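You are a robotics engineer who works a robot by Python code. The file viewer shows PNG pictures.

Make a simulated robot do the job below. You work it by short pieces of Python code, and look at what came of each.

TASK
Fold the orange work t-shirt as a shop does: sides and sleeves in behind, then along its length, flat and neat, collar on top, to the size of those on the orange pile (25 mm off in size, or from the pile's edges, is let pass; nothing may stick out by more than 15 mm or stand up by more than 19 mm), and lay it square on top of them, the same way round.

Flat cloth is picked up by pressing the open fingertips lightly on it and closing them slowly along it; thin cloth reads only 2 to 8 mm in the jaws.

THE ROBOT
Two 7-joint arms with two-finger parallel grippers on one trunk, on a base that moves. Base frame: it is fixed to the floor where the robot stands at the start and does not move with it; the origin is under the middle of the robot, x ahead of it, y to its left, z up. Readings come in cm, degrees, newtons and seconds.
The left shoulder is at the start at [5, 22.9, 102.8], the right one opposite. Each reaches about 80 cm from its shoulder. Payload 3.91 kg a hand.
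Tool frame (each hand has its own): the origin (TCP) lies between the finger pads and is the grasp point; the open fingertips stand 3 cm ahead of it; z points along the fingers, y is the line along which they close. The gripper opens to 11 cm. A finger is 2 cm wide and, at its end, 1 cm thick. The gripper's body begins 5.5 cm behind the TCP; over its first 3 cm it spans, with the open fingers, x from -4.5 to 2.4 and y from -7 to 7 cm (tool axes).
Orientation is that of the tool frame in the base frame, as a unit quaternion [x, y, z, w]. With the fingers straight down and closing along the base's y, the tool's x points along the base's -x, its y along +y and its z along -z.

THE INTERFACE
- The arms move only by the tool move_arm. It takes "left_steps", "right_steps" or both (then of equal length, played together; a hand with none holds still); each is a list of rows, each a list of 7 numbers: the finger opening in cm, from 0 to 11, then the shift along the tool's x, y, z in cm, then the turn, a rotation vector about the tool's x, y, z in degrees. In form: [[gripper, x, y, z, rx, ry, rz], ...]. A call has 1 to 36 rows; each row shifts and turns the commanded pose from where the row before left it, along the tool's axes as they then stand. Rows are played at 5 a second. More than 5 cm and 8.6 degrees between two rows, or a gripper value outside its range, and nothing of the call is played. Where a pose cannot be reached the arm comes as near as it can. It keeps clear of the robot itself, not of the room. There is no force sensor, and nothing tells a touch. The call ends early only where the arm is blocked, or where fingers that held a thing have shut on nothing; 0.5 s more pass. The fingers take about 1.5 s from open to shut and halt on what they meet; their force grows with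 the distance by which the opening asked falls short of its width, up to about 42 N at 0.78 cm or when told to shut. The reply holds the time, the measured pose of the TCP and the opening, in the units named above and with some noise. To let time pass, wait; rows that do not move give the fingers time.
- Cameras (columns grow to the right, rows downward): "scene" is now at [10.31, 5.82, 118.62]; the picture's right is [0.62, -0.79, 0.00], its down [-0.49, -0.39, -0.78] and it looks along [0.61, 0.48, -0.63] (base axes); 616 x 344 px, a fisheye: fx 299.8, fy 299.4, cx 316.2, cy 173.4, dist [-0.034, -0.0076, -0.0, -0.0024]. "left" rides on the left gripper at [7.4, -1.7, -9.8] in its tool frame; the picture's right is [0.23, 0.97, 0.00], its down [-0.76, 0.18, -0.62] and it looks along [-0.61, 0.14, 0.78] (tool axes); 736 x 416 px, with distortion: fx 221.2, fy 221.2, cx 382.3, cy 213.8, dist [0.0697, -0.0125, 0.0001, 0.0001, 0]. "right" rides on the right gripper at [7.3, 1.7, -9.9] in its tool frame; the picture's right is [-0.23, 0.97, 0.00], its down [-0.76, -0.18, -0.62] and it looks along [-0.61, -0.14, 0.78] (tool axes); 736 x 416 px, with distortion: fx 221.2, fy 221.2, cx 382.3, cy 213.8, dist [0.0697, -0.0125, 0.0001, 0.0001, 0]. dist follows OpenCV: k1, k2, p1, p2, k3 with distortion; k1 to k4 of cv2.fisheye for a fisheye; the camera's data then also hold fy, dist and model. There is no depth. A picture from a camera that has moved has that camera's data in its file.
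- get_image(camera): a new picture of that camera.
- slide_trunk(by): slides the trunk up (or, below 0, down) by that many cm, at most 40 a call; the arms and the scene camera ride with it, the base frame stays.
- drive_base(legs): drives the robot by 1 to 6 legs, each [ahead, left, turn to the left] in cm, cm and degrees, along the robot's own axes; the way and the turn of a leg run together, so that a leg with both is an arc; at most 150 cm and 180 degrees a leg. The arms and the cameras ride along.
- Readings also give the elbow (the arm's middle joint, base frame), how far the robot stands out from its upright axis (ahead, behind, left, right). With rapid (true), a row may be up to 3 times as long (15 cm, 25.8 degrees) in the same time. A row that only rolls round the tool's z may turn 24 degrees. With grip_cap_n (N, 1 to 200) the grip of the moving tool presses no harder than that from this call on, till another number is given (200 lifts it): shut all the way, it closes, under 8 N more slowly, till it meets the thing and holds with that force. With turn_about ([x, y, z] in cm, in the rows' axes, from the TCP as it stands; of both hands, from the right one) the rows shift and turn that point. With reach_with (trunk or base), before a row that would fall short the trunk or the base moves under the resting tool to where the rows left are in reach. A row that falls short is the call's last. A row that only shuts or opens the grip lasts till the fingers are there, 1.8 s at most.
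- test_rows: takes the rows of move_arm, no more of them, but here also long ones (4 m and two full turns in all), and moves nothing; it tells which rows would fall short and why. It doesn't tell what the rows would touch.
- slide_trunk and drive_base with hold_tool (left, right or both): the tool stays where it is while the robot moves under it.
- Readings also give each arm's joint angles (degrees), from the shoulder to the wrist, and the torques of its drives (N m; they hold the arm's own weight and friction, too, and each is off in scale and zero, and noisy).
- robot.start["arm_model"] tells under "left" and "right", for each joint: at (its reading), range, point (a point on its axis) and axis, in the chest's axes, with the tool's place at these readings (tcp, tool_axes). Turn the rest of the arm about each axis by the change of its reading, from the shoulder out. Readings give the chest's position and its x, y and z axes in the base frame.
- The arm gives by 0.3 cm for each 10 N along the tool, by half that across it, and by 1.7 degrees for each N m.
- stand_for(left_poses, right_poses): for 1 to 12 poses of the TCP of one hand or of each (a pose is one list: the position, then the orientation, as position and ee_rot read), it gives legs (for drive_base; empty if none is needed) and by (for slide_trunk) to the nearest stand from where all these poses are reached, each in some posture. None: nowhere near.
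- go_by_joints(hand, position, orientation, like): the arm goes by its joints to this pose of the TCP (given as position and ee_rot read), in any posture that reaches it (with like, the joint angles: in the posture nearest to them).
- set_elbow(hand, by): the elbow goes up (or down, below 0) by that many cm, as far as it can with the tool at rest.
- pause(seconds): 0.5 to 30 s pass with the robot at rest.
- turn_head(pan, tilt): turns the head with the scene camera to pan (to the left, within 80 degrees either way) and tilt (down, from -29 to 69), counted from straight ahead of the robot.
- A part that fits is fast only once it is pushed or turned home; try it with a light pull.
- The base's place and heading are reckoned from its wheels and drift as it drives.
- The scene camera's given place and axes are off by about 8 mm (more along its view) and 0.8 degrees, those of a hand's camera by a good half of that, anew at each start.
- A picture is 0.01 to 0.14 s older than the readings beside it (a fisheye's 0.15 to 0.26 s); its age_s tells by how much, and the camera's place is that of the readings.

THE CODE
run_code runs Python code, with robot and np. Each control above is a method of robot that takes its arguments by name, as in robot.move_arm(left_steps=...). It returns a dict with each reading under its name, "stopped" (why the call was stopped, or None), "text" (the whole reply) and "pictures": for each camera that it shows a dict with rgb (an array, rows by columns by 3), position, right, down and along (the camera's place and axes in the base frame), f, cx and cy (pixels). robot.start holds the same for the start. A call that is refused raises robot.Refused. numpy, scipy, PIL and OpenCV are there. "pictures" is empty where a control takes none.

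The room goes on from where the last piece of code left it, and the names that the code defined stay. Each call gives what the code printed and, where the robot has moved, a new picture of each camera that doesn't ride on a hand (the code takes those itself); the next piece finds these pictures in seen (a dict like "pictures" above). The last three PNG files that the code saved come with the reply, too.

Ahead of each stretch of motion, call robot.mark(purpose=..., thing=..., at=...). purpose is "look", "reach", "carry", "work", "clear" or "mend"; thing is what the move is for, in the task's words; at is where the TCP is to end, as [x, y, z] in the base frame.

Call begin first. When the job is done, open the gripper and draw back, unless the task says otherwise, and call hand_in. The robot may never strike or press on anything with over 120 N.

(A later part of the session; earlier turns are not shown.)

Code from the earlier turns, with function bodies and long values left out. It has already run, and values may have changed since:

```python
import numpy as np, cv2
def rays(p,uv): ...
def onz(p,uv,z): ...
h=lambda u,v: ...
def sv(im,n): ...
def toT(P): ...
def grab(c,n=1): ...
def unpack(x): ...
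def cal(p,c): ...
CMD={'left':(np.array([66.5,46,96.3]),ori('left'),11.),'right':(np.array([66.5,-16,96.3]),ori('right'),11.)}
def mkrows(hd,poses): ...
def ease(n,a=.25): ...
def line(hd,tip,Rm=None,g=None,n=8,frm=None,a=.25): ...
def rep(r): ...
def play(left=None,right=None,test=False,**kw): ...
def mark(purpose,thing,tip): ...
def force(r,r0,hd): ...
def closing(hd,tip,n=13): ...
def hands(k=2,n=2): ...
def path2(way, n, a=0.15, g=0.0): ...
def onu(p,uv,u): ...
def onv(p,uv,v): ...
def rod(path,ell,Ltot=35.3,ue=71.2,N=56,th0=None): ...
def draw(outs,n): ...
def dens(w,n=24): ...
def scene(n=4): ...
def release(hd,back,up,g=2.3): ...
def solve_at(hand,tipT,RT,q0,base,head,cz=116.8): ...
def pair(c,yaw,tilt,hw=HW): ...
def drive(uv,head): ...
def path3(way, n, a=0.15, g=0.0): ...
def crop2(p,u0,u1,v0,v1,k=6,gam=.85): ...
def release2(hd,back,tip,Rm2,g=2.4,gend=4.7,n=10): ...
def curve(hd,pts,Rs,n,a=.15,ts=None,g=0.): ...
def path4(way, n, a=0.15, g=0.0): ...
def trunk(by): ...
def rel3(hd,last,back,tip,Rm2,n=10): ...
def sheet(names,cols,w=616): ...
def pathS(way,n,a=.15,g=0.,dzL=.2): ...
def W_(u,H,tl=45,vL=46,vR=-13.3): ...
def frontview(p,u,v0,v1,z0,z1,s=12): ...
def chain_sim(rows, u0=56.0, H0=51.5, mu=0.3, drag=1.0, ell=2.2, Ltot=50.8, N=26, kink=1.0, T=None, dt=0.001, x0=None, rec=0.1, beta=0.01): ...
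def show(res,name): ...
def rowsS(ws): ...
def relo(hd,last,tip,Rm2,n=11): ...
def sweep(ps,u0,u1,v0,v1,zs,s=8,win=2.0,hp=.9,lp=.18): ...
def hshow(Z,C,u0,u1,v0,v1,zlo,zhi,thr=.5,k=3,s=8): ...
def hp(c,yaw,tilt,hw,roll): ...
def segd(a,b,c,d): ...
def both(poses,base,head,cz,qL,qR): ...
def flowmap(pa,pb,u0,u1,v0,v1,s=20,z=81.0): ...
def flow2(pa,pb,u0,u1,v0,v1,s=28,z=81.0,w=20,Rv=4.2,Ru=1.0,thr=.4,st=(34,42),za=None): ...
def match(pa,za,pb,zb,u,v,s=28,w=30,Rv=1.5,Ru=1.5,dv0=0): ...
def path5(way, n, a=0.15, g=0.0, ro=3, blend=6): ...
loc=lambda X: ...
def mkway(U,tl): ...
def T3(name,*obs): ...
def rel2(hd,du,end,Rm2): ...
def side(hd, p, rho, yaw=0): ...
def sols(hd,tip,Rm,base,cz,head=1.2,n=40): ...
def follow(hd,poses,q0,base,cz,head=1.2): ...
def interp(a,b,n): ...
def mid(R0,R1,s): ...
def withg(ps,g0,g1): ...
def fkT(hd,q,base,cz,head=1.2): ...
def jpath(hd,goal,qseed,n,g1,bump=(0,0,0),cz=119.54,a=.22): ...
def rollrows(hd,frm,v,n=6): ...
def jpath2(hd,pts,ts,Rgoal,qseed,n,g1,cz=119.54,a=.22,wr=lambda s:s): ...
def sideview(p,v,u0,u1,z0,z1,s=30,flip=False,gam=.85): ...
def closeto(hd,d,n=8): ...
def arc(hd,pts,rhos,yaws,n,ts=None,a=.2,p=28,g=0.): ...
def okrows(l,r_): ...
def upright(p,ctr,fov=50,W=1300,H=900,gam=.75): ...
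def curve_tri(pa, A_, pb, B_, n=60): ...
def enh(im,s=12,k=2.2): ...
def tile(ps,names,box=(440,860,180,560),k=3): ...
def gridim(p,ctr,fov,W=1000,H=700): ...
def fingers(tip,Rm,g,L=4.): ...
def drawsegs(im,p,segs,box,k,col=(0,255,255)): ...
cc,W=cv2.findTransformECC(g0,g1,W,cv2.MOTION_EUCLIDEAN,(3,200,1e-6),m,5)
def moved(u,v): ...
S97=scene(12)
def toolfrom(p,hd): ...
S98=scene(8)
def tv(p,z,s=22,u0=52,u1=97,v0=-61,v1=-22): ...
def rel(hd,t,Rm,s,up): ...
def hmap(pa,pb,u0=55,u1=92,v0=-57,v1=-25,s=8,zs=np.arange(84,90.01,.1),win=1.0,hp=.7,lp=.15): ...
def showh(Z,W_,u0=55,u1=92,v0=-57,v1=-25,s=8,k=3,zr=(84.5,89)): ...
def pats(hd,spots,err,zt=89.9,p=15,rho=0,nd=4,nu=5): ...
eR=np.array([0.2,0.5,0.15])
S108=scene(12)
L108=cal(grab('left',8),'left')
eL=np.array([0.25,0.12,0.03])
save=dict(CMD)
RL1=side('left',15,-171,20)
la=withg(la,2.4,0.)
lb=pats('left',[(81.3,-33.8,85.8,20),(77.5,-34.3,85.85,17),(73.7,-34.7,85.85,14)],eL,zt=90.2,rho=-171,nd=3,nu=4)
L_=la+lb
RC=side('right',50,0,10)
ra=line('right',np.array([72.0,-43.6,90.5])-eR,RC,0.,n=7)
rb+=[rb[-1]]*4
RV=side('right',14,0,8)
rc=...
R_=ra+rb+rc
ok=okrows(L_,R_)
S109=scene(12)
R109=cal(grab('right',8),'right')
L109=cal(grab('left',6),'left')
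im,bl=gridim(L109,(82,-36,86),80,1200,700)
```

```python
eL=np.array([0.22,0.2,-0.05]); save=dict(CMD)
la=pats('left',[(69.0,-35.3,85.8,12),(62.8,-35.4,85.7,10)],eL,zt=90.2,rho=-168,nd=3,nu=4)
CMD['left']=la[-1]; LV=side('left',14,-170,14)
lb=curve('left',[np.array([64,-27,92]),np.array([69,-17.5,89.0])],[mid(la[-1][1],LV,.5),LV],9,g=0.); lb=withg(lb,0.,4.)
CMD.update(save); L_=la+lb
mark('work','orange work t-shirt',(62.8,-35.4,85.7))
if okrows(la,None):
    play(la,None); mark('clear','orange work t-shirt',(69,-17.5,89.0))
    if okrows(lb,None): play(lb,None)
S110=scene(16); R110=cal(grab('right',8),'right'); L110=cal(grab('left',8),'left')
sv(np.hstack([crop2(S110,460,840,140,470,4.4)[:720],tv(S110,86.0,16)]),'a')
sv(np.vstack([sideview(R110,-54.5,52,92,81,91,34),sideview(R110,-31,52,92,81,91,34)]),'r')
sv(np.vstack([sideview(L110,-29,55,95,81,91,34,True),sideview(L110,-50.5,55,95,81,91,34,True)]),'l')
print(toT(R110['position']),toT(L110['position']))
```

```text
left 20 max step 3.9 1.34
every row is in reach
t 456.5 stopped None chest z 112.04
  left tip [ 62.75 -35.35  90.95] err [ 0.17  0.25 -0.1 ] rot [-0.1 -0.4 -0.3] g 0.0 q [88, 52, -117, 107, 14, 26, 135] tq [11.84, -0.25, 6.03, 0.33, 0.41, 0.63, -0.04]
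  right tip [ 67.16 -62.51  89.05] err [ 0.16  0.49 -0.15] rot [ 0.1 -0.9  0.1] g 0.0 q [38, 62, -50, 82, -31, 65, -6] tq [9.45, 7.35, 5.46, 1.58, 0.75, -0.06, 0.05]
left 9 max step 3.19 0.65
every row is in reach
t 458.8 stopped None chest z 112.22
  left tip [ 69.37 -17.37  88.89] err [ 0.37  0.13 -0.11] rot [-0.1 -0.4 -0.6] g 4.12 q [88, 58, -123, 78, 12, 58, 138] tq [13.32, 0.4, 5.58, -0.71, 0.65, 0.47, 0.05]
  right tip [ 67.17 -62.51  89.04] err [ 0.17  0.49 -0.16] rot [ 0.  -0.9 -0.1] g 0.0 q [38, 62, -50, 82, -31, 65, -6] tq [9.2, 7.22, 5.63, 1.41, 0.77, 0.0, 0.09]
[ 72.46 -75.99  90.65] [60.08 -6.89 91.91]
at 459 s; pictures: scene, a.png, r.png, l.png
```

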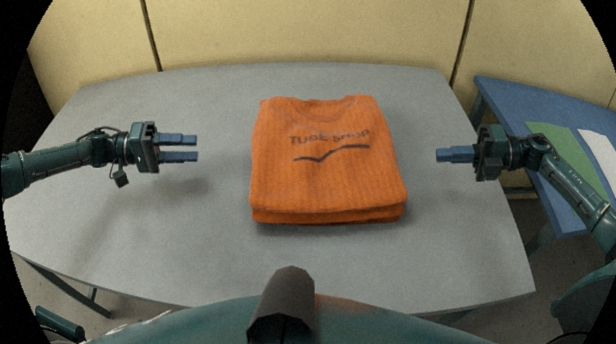

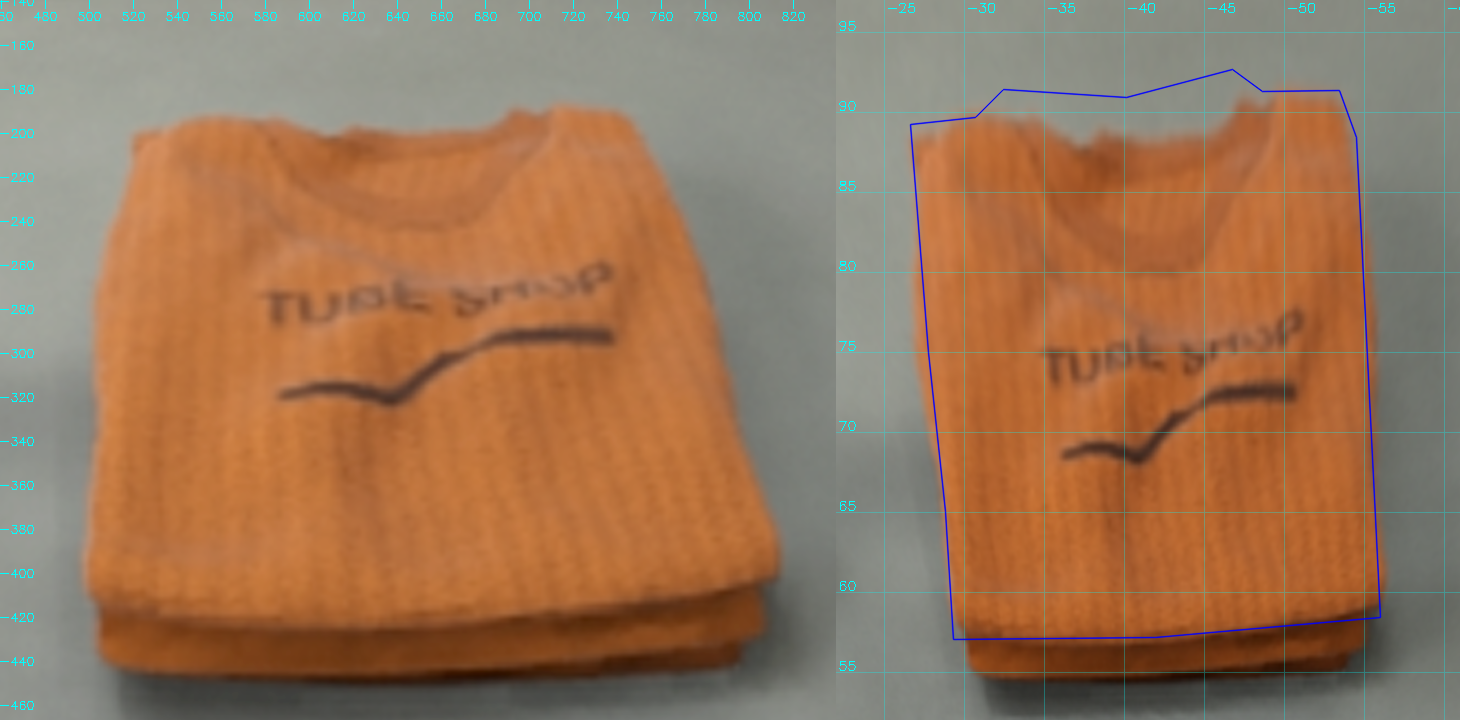

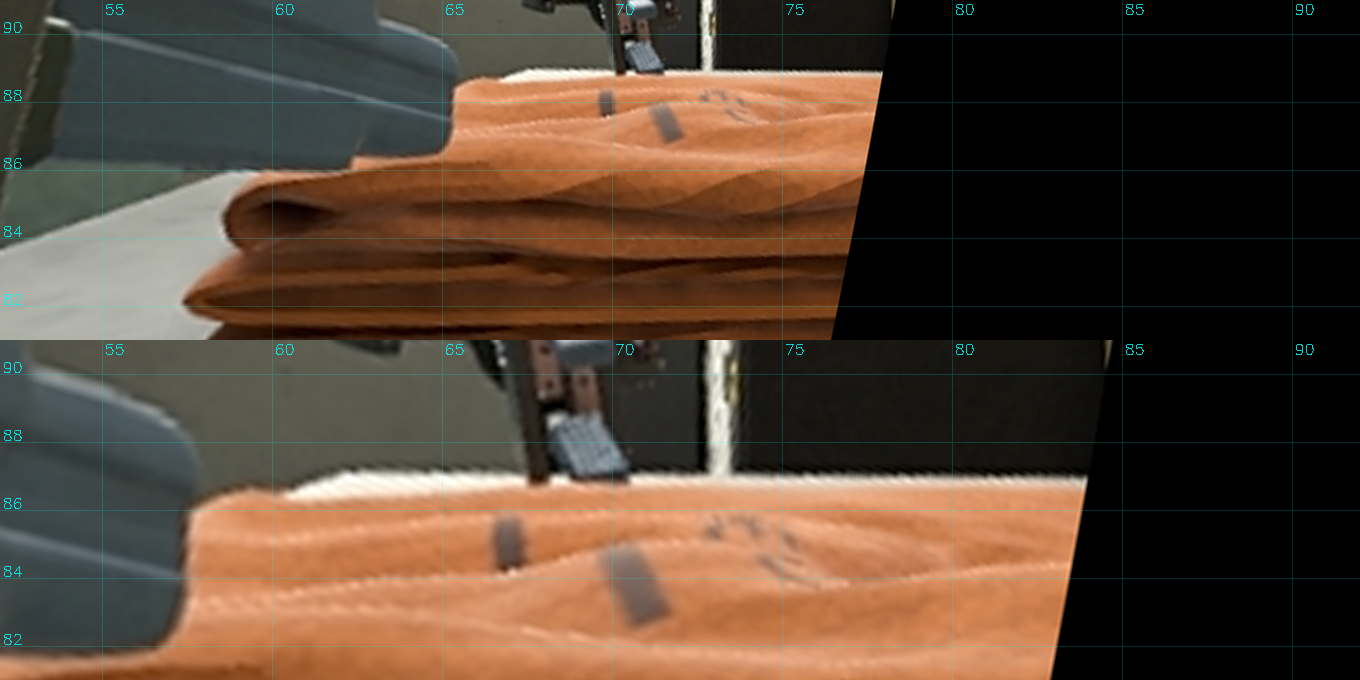

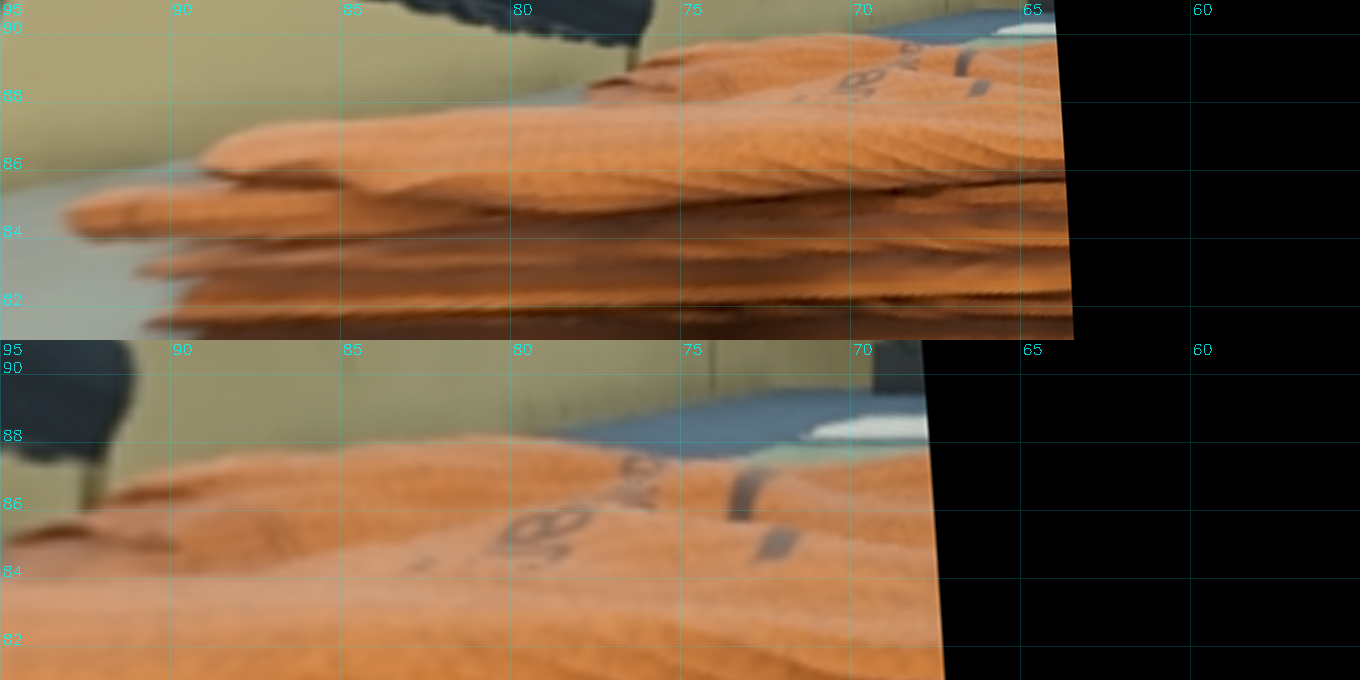

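```python
eR=np.array([0.2,0.5,0.15]); RP=side('right',17,0,16); P3=np.array([80.6,-48.3,0])
r_=curve('right',[np.array([73,-58,91.3])-eR,P3+[0,0,90.2]-eR],[mid(CMD['right'][1],RP,.5),RP],9,g=0.)
r_+=line('right',P3+[0,0,85.1]-eR,n=4,frm=r_[-1]); r_+=[r_[-1]]*8
mark('work','orange work t-shirt',P3+[0,0,85.1])
if okrows(None,r_): play(None,r_)
r_=curve('right',[P3+[0,-0.3,89.5]-eR,np.array([84,-55,95.5])],[RP,side('right',24,0,20)],8,g=0.); r_=withg(r_,0.,0.)
r_=[(p[0],p[1],g) for p,g in zip(r_,[0,0,0,0.8,1.8,2.8,3.6,4.])]
mark('clear','orange work t-shirt',(84,-55,95.5))
if okrows(None,r_): play(None,r_)
S111=scene(16); R111=cal(grab('right',8),'right'); L111=cal(grab('left',8),'left')
sv(np.vstack([sideview(L110,-50.5,62,95,84,90,40,True),sideview(L111,-50.5,62,95,84,90,40,True)]),'l')
im,br=gridim(R111,(83,-42,86),60,1300,900); sv(im,'r')
sv(np.hstack([crop2(S111,460,840,140,470,4.4)[:720],tv(S111,86.0,16)]),'a')
```

```text
right 21 max step 3.63 1.1
every row is in reach
t 463.1 stopped None chest z 112.21
  left tip [ 69.27 -17.36  88.92] err [ 0.27  0.14 -0.08] rot [-0.1 -0.5 -0.5] g 4.12 q [88, 59, -123, 78, 12, 57, 138] tq [12.9, 0.01, 5.6, -0.98, 0.73, 0.55, 0.02]
  right tip [ 80.62 -48.26  85.52] err [0.22 0.54 0.57] rot [ 0.5 -1.2  0.1] g 0.0 q [53, 32, -58, 59, -46, 52, 2] tq [9.27, 3.13, 1.39, 0.71, -0.65, -0.32, 0.05]
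right 8 max step 3.36 2.36
every row is in reach
t 465.1 stopped None chest z 112.21
  left tip [ 69.33 -17.36  88.89] err [ 0.33  0.14 -0.11] rot [-0.2 -0.4 -0.5] g 4.12 q [88, 59, -123, 78, 12, 57, 138] tq [13.01, -0.38, 5.47, -0.98, 0.71, 0.57, 0.0]
  right tip [ 84.03 -54.57  95.62] err [0.03 0.43 0.12] rot [ 0.2 -0.7  0.1] g 3.99 q [68, 39, -62, 60, -52, 57, 20] tq [14.21, 2.33, 5.46, 1.67, 0.57, -0.43, 0.04]
at 465 s; pictures: scene, l.png, r.png, a.png
```

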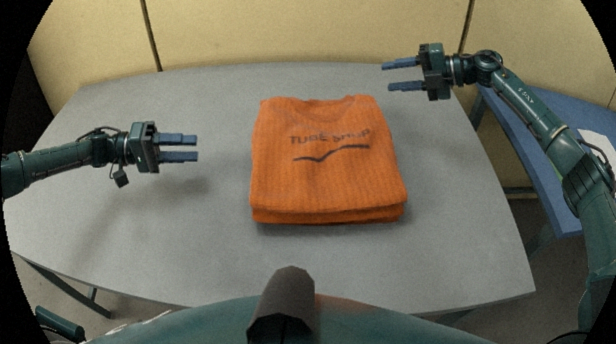

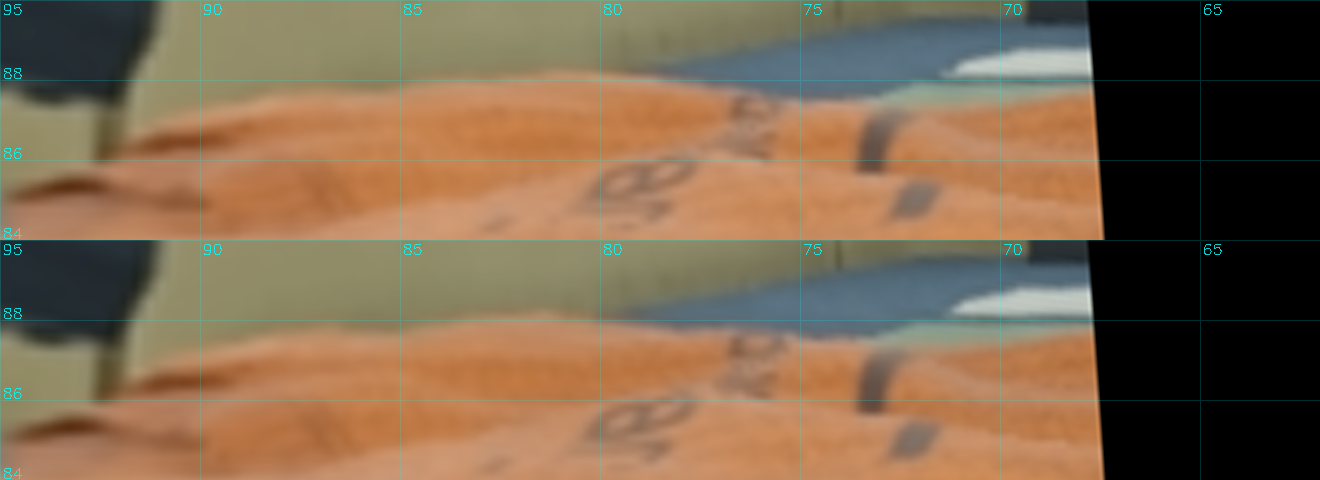

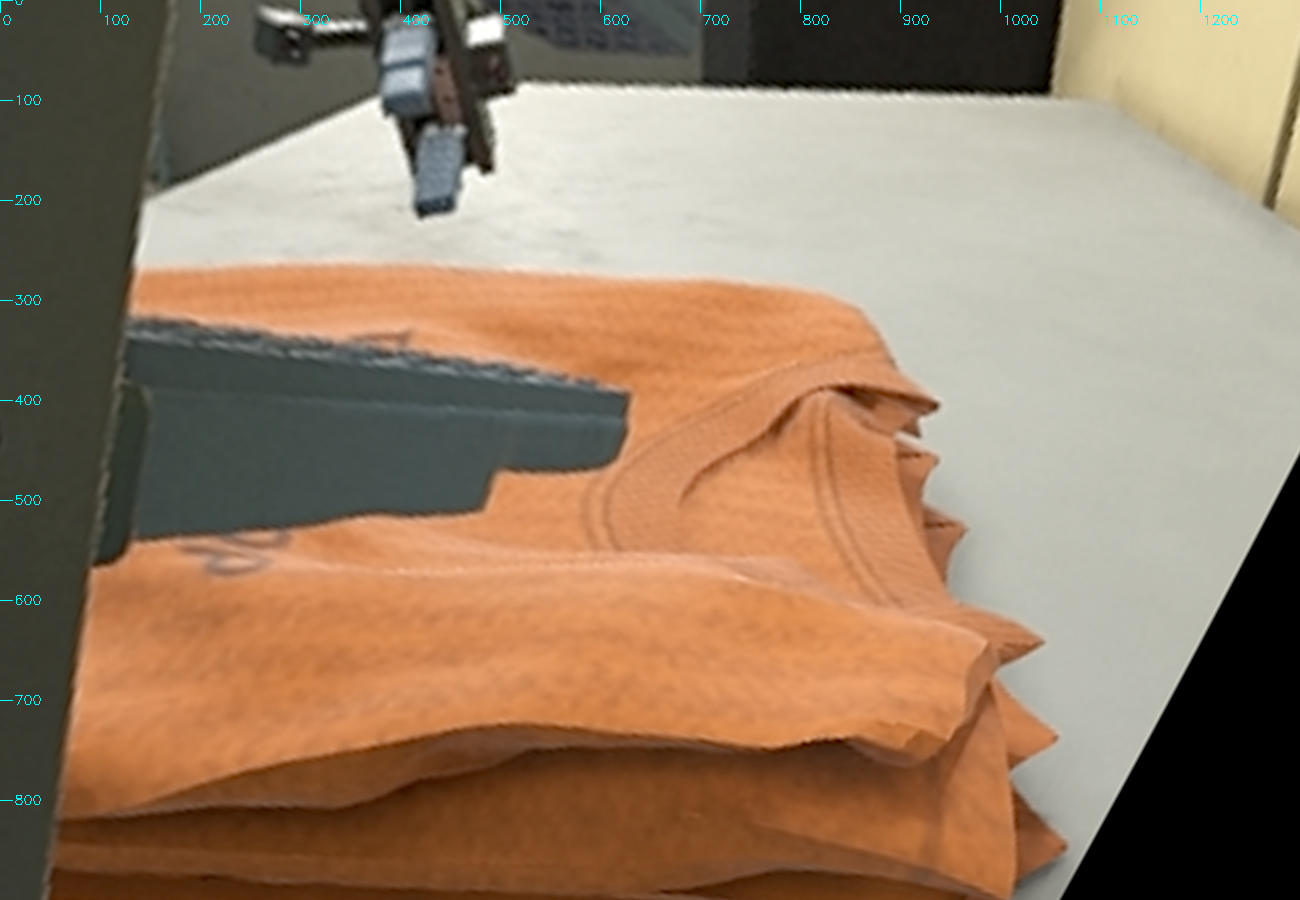

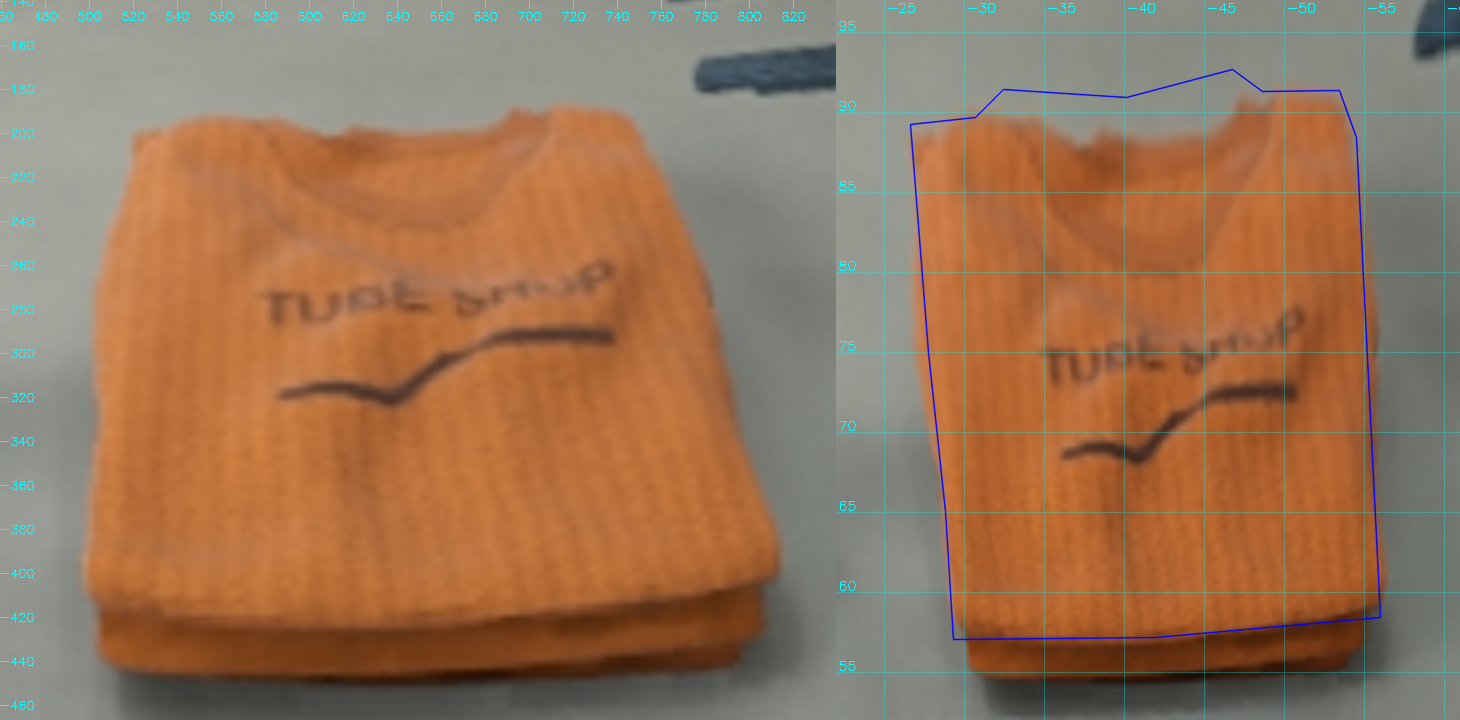

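```python
def ray2(p,uv,u):  # line in (v,z): origin and direction
    o=toT(p['position']); d=toT(rays(p,h(*uv)))[0]; return o,d
for a in [(420,571),(520,566),(620,558),(700,556),(780,558),(870,598)]:
    print(a,[onv(R111,h(*br(*a)),v)[0].round(1).tolist() for v in (-48,-49.5,-51,-52.5)])
for v in (-48,-49.5,-51,-52.5): print('left silhouette',v,round(91.91-(91.91-88.12)*(v+6.89)/(-50.5+6.89),2))
im,bl=gridim(L111,(75,-47,87),22,1200,400); sv(im,'a')
# outline in the pile's own frame
inv=lambda u,v:(lambda q:np.array([95-q[1]/12,-22-q[0]/12]))(cv2.invertAffineTransform(W)@[(-22-v)*12,(95-u)*12,1])
rgb=S111['rgb'].astype(float); im2=cv2.resize(rgb,None,fx=2,fy=2,interpolation=cv2.INTER_CUBIC); M_=(im2[...,0]-im2[...,2])>55
for y in range(205,406,25):
    xs=np.where(M_[y,440:860])[0]+440; a=toT(onz(S111,h(xs.min(),y),85.6)[0]); b=toT(onz(S111,h(xs.max(),y),85.4)[0])
    print(y,inv(*a[:2]).round(1),inv(*b[:2]).round(1),'width',round(inv(*a[:2])[1]-inv(*b[:2])[1],1))
for n,uv,z in [('near L',(520,414),85.2),('near mid',(630,424),84.8),('near R',(790,406),85),('hem L',(521,200),84.8),('shoulder R',(730,188),86.3),('collar tip R',(694,190),85.2),('shoulder L',(560,193),86.6)]:
    print(n,inv(*toT(onz(S111,h(*uv),z)[0])[:2]).round(1))
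a=S97['rgb']; b=S111['rgb']; sv(cv2.resize(np.dstack([S98['rgb'][...,0],b[...,0],b[...,0]])[190:240,235:420],None,fx=6,fy=6,interpolation=cv2.INTER_CUBIC),'d')
```

```text
(420, 571) [[78.6, -48.0, 85.6], [79.2, -49.5, 86.6], [79.8, -51.0, 87.6], [80.4, -52.5, 88.7]]
(520, 566) [[80.9, -48.0, 86.0], [81.4, -49.5, 87.0], [81.8, -51.0, 87.9], [82.2, -52.5, 88.9]]
(620, 558) [[83.2, -48.0, 86.4], [83.4, -49.5, 87.3], [83.7, -51.0, 88.3], [83.9, -52.5, 89.2]]
(700, 556) [[84.9, -48.0, 86.6], [85.0, -49.5, 87.5], [85.1, -51.0, 88.4], [85.3, -52.5, 89.4]]
(780, 558) [[86.6, -48.0, 86.7], [86.6, -49.5, 87.6], [86.6, -51.0, 88.5], [86.6, -52.5, 89.4]]
(870, 598) [[88.5, -48.0, 85.8], [88.4, -49.5, 86.8], [88.2, -51.0, 87.8], [88.1, -52.5, 88.8]]
left silhouette -48 88.34
left silhouette -49.5 88.21
left silhouette -51 88.08
left silhouette -52.5 87.95
205 [ 88.  -26.3] [ 87.3 -54. ] width 27.7
230 [ 83.  -26.3] [ 82.3 -54.6] width 28.3
255 [ 78.6 -26. ] [ 77.8 -55. ] width 29.0
280 [ 74.6 -25.9] [ 73.8 -54.9] width 28.9
305 [ 70.9 -26.5] [ 70.1 -54.6] width 28.1
330 [ 67.5 -27.1] [ 66.7 -54.4] width 27.4
355 [ 64.4 -27.1] [ 63.5 -54.5] width 27.4
380 [ 61.5 -27.3] [ 60.6 -54.8] width 27.6
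405 [ 58.7 -27.4] [ 57.9 -53.5] width 26.1
near L [ 58.1 -29.3]
near mid [ 57.1 -38.5]
near R [ 58.1 -52.3]
hem L [ 90.2 -26.1]
shoulder R [ 89.6 -51.6]
collar tip R [ 90.8 -47.4]
shoulder L [ 88.7 -31.2]
at 465 s; pictures: a.png, d.png
```

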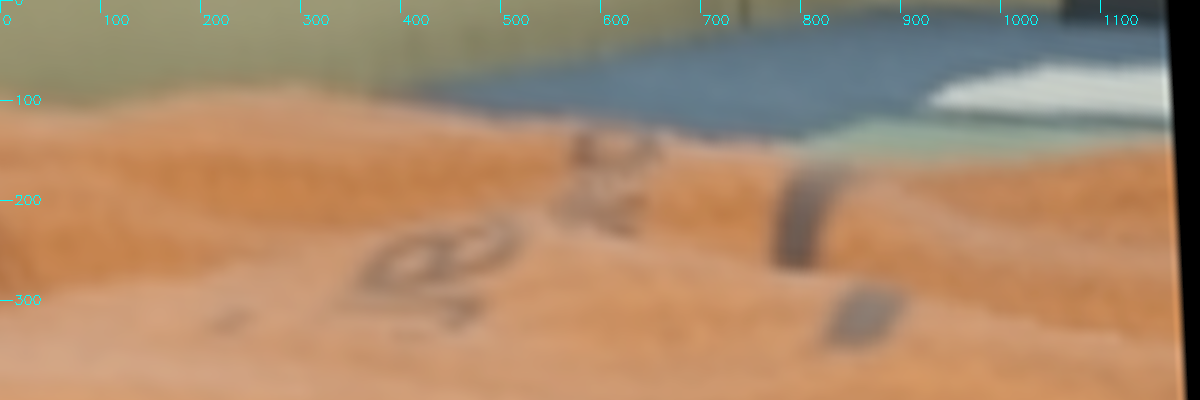

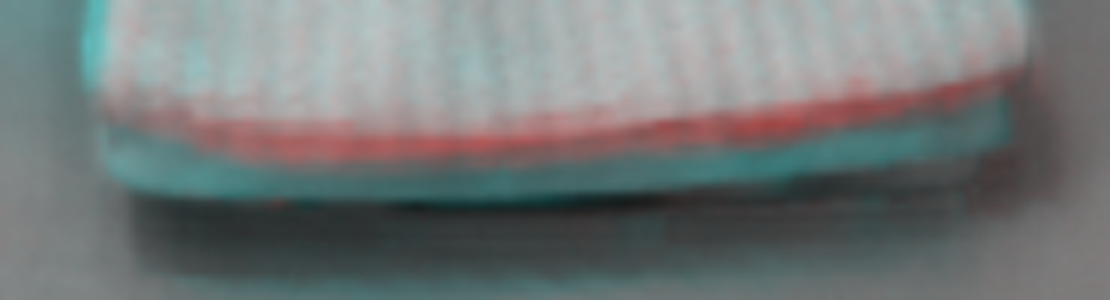

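```python
l=line('left',(61,-11,99),g=7.,n=9); r_=line('right',(68,-68,102),side('right',24,0,12),g=7.,n=9)
mark('clear','orange work t-shirt',(68,-68,102))
if okrows(l,r_): play(l,r_)
S112=scene(16); L112=cal(grab('left',8),'left')
sv(np.hstack([crop2(S112,460,840,140,470,4.4)[:720],tv(S112,86.0,16)]),'a')
im,_=upright(L112,(75,-41,85),fov=62,W=1200,H=700); sv(im,'l')
d=np.abs(S112['rgb'].astype(float)-S111['rgb'])[100:222,255:400].mean(); print(d)
```

```text
left 9 max step 2.12 0.0
right 9 max step 3.16 1.18
every row is in reach
t 467.4 stopped None chest z 112.21
  left tip [ 61.39 -10.73  98.76] err [ 0.39  0.27 -0.24] rot [-0.2 -0.5 -0.4] g 6.88 q [107, 83, -124, 95, -6, 63, 157] tq [8.48, -3.34, 6.4, -0.59, 0.84, 0.35, 0.06]
  right tip [ 68.02 -67.56 101.77] err [ 0.02  0.44 -0.23] rot [ 0.2 -1.  -0.2] g 7.05 q [58, 73, -53, 88, -37, 69, 16] tq [9.24, 6.16, 6.27, 0.27, 0.79, -0.29, 0.03]
2.0931976634633505
at 467 s; pictures: scene, a.png, l.png
```

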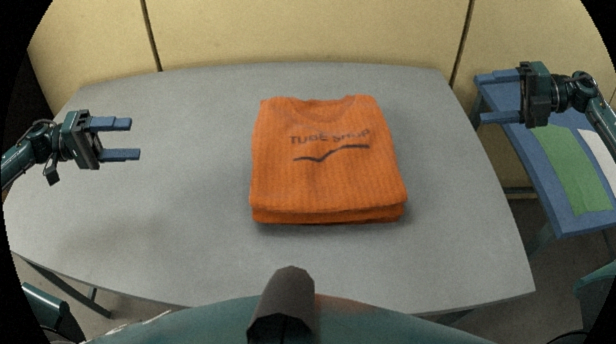

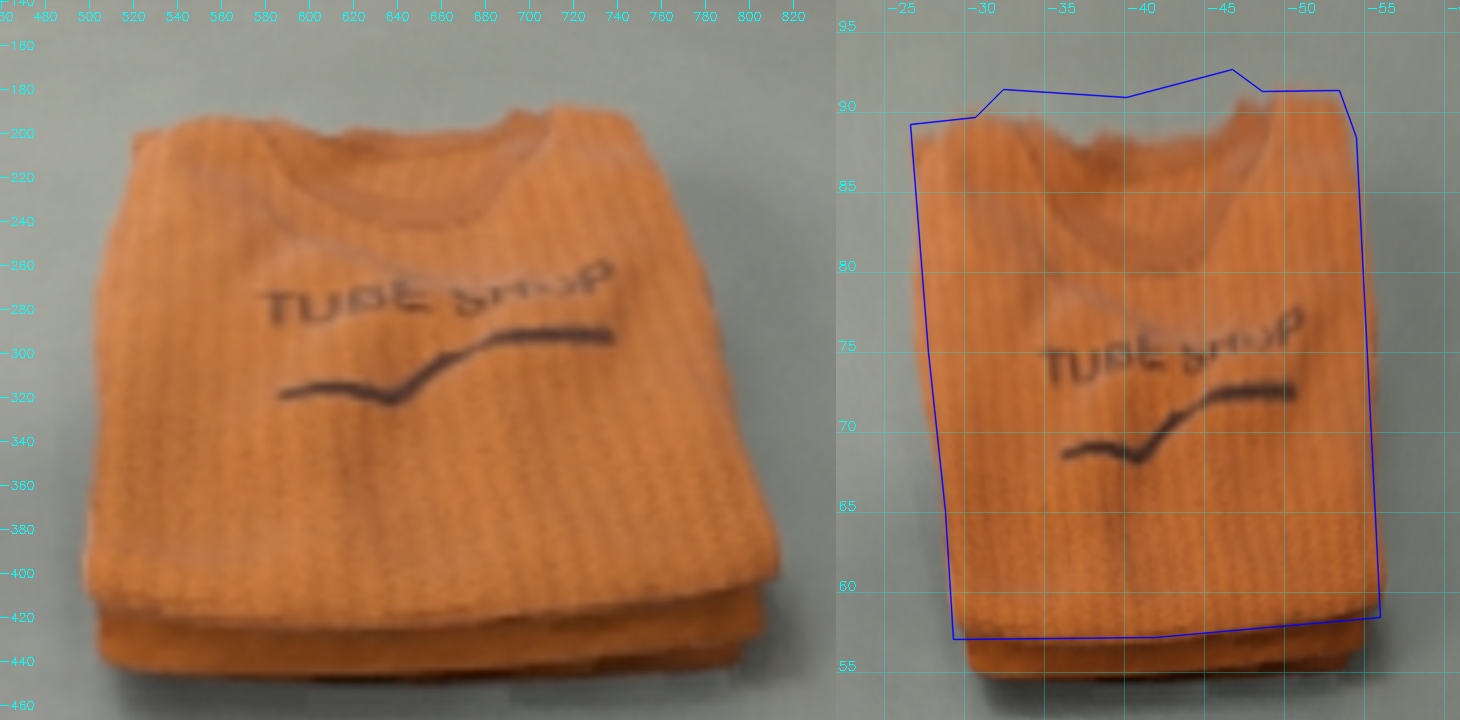

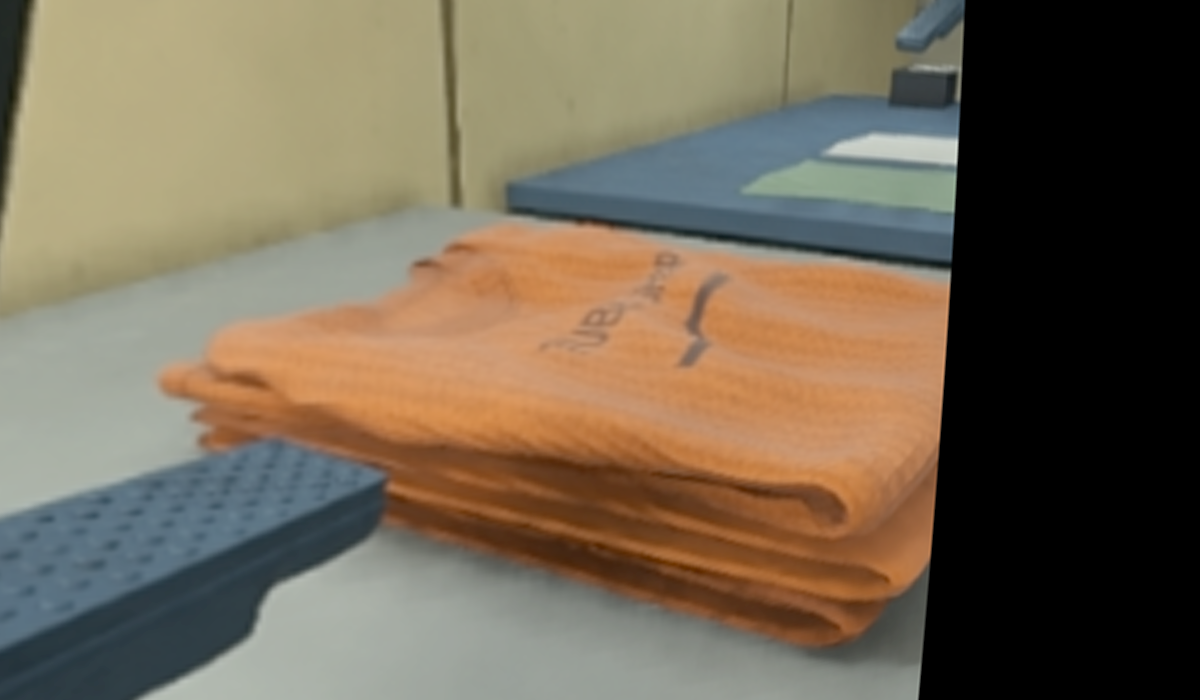

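```python
L112=cal(grab('left',16),'left'); R112=cal(grab('right',12),'right')
im,b1=gridim(L111,(87,-28,85.5),22,1100,520); im2,b2=gridim(L112,(87,-28,85.5),22,1100,620); sv(np.vstack([im,im2]),'a')
sv(crop2(S112,495,640,175,260,16,.9),'b')
im,b3=gridim(R111,(88,-34,85.5),24,1100,700); sv(im,'c')
print(toT(L112['position']),toT(R111['position']))
```

```text
[ 52.05  -0.26 101.77] [ 86.61 -68.42  99.28]
at 467 s; pictures: a.png, b.png, c.png
```

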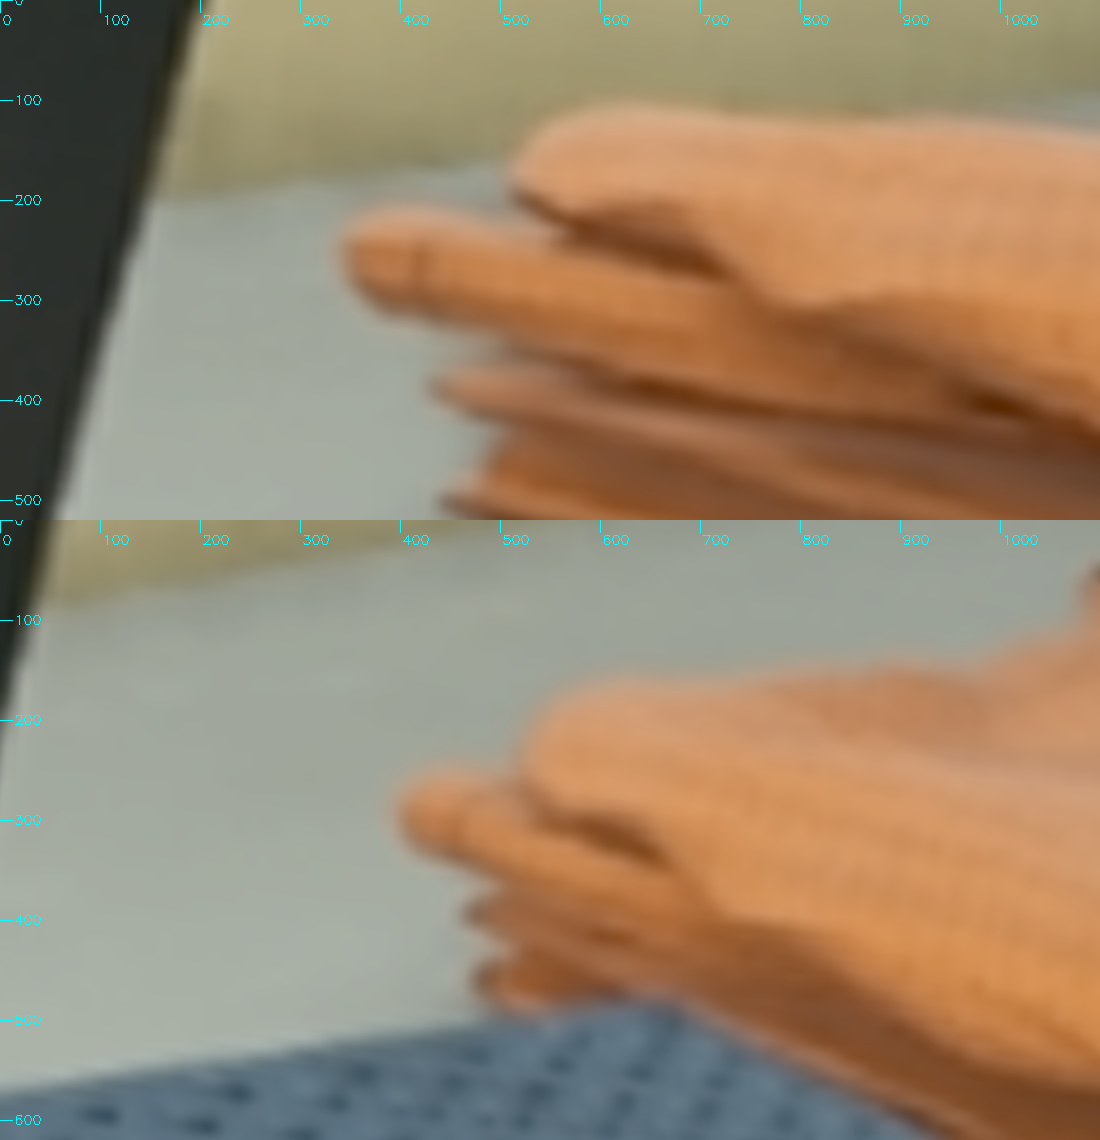

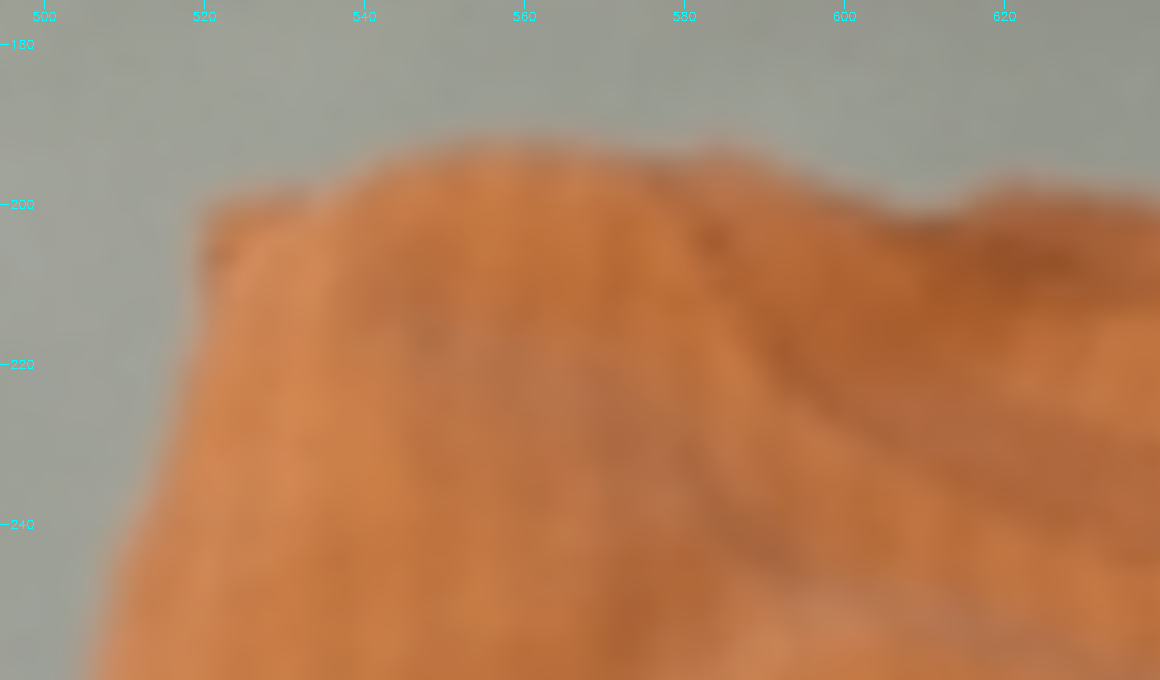

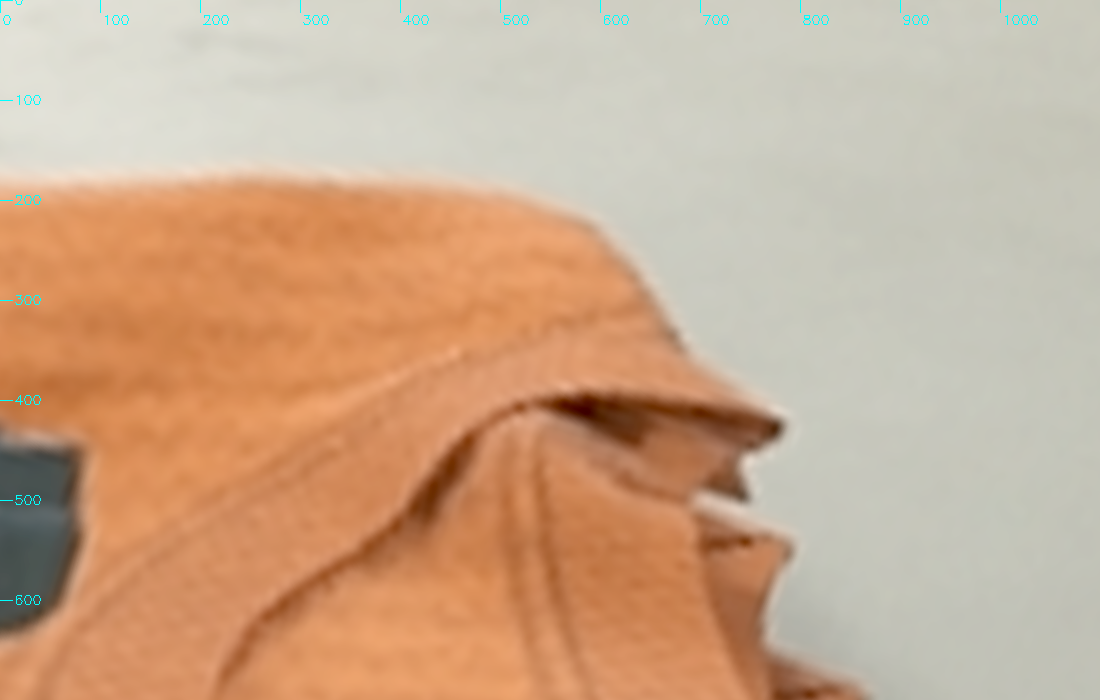

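```python
T3('hem corner',(L111,b1(342,245)),(L112,b2(398,290)),(S112,(521,200)))
T3('hem corner L only',(L111,b1(342,245)),(L112,b2(398,290)))
sil=[(509,245),(516,228),(521,214),(528,205),(536,199),(545,194),(560,192),(575,194)]
for q in curve_tri(L111,[b1(*a) for a in [(512,180),(560,207),(670,200),(780,305),(900,297)]],S112,sil): print('L111',q)
for q in curve_tri(L112,[b2(*a) for a in [(520,250),(560,290),(630,295),(720,385)]],S112,sil): print('L112',q)
for q in curve_tri(R111,[b3(*a) for a in [(500,192),(590,225),(640,280),(680,345),(785,425)]],S112,[(528,205),(536,199),(545,194),(560,192),(575,194),(585,193),(598,198),(610,202)]): print('R111',q)
```

```text
hem corner [ 89.3 -26.5  85.5] [0.06, 0.05, 0.1]
hem corner L only [ 89.4 -26.5  85.5] [0.02, 0.02]
L111 ([89.5, -29.4, 86.0], 0.05)
L111 ([86.5, -27.7, 86.3], 0.0)
L111 ([84.1, -27.4, 86.7], 0.0)
L111 ([81.7, -27.0, 85.9], 0.01)
L111 ([80.0, -27.0, 86.3], 0.01)
L112 ([88.7, -28.7, 86.0], 0.0)
L112 ([86.2, -27.6, 86.2], 0.0)
L112 ([84.3, -27.4, 86.7], 0.01)
L112 ([81.6, -27.0, 86.1], 0.0)
R111 ([87.3, -32.9, 87.5], 0.0)
R111 ([88.9, -27.9, 85.3], 0.0)
R111 ([89.4, -32.8, 86.1], 0.0)
R111 ([89.8, -34.6, 85.8], 0.01)
R111 ([91.3, -34.8, 84.6], 0.01)
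at 467 s; pictures: none, as the robot has not moved
```

Request:
hand_in()

```text
Handed in.
```

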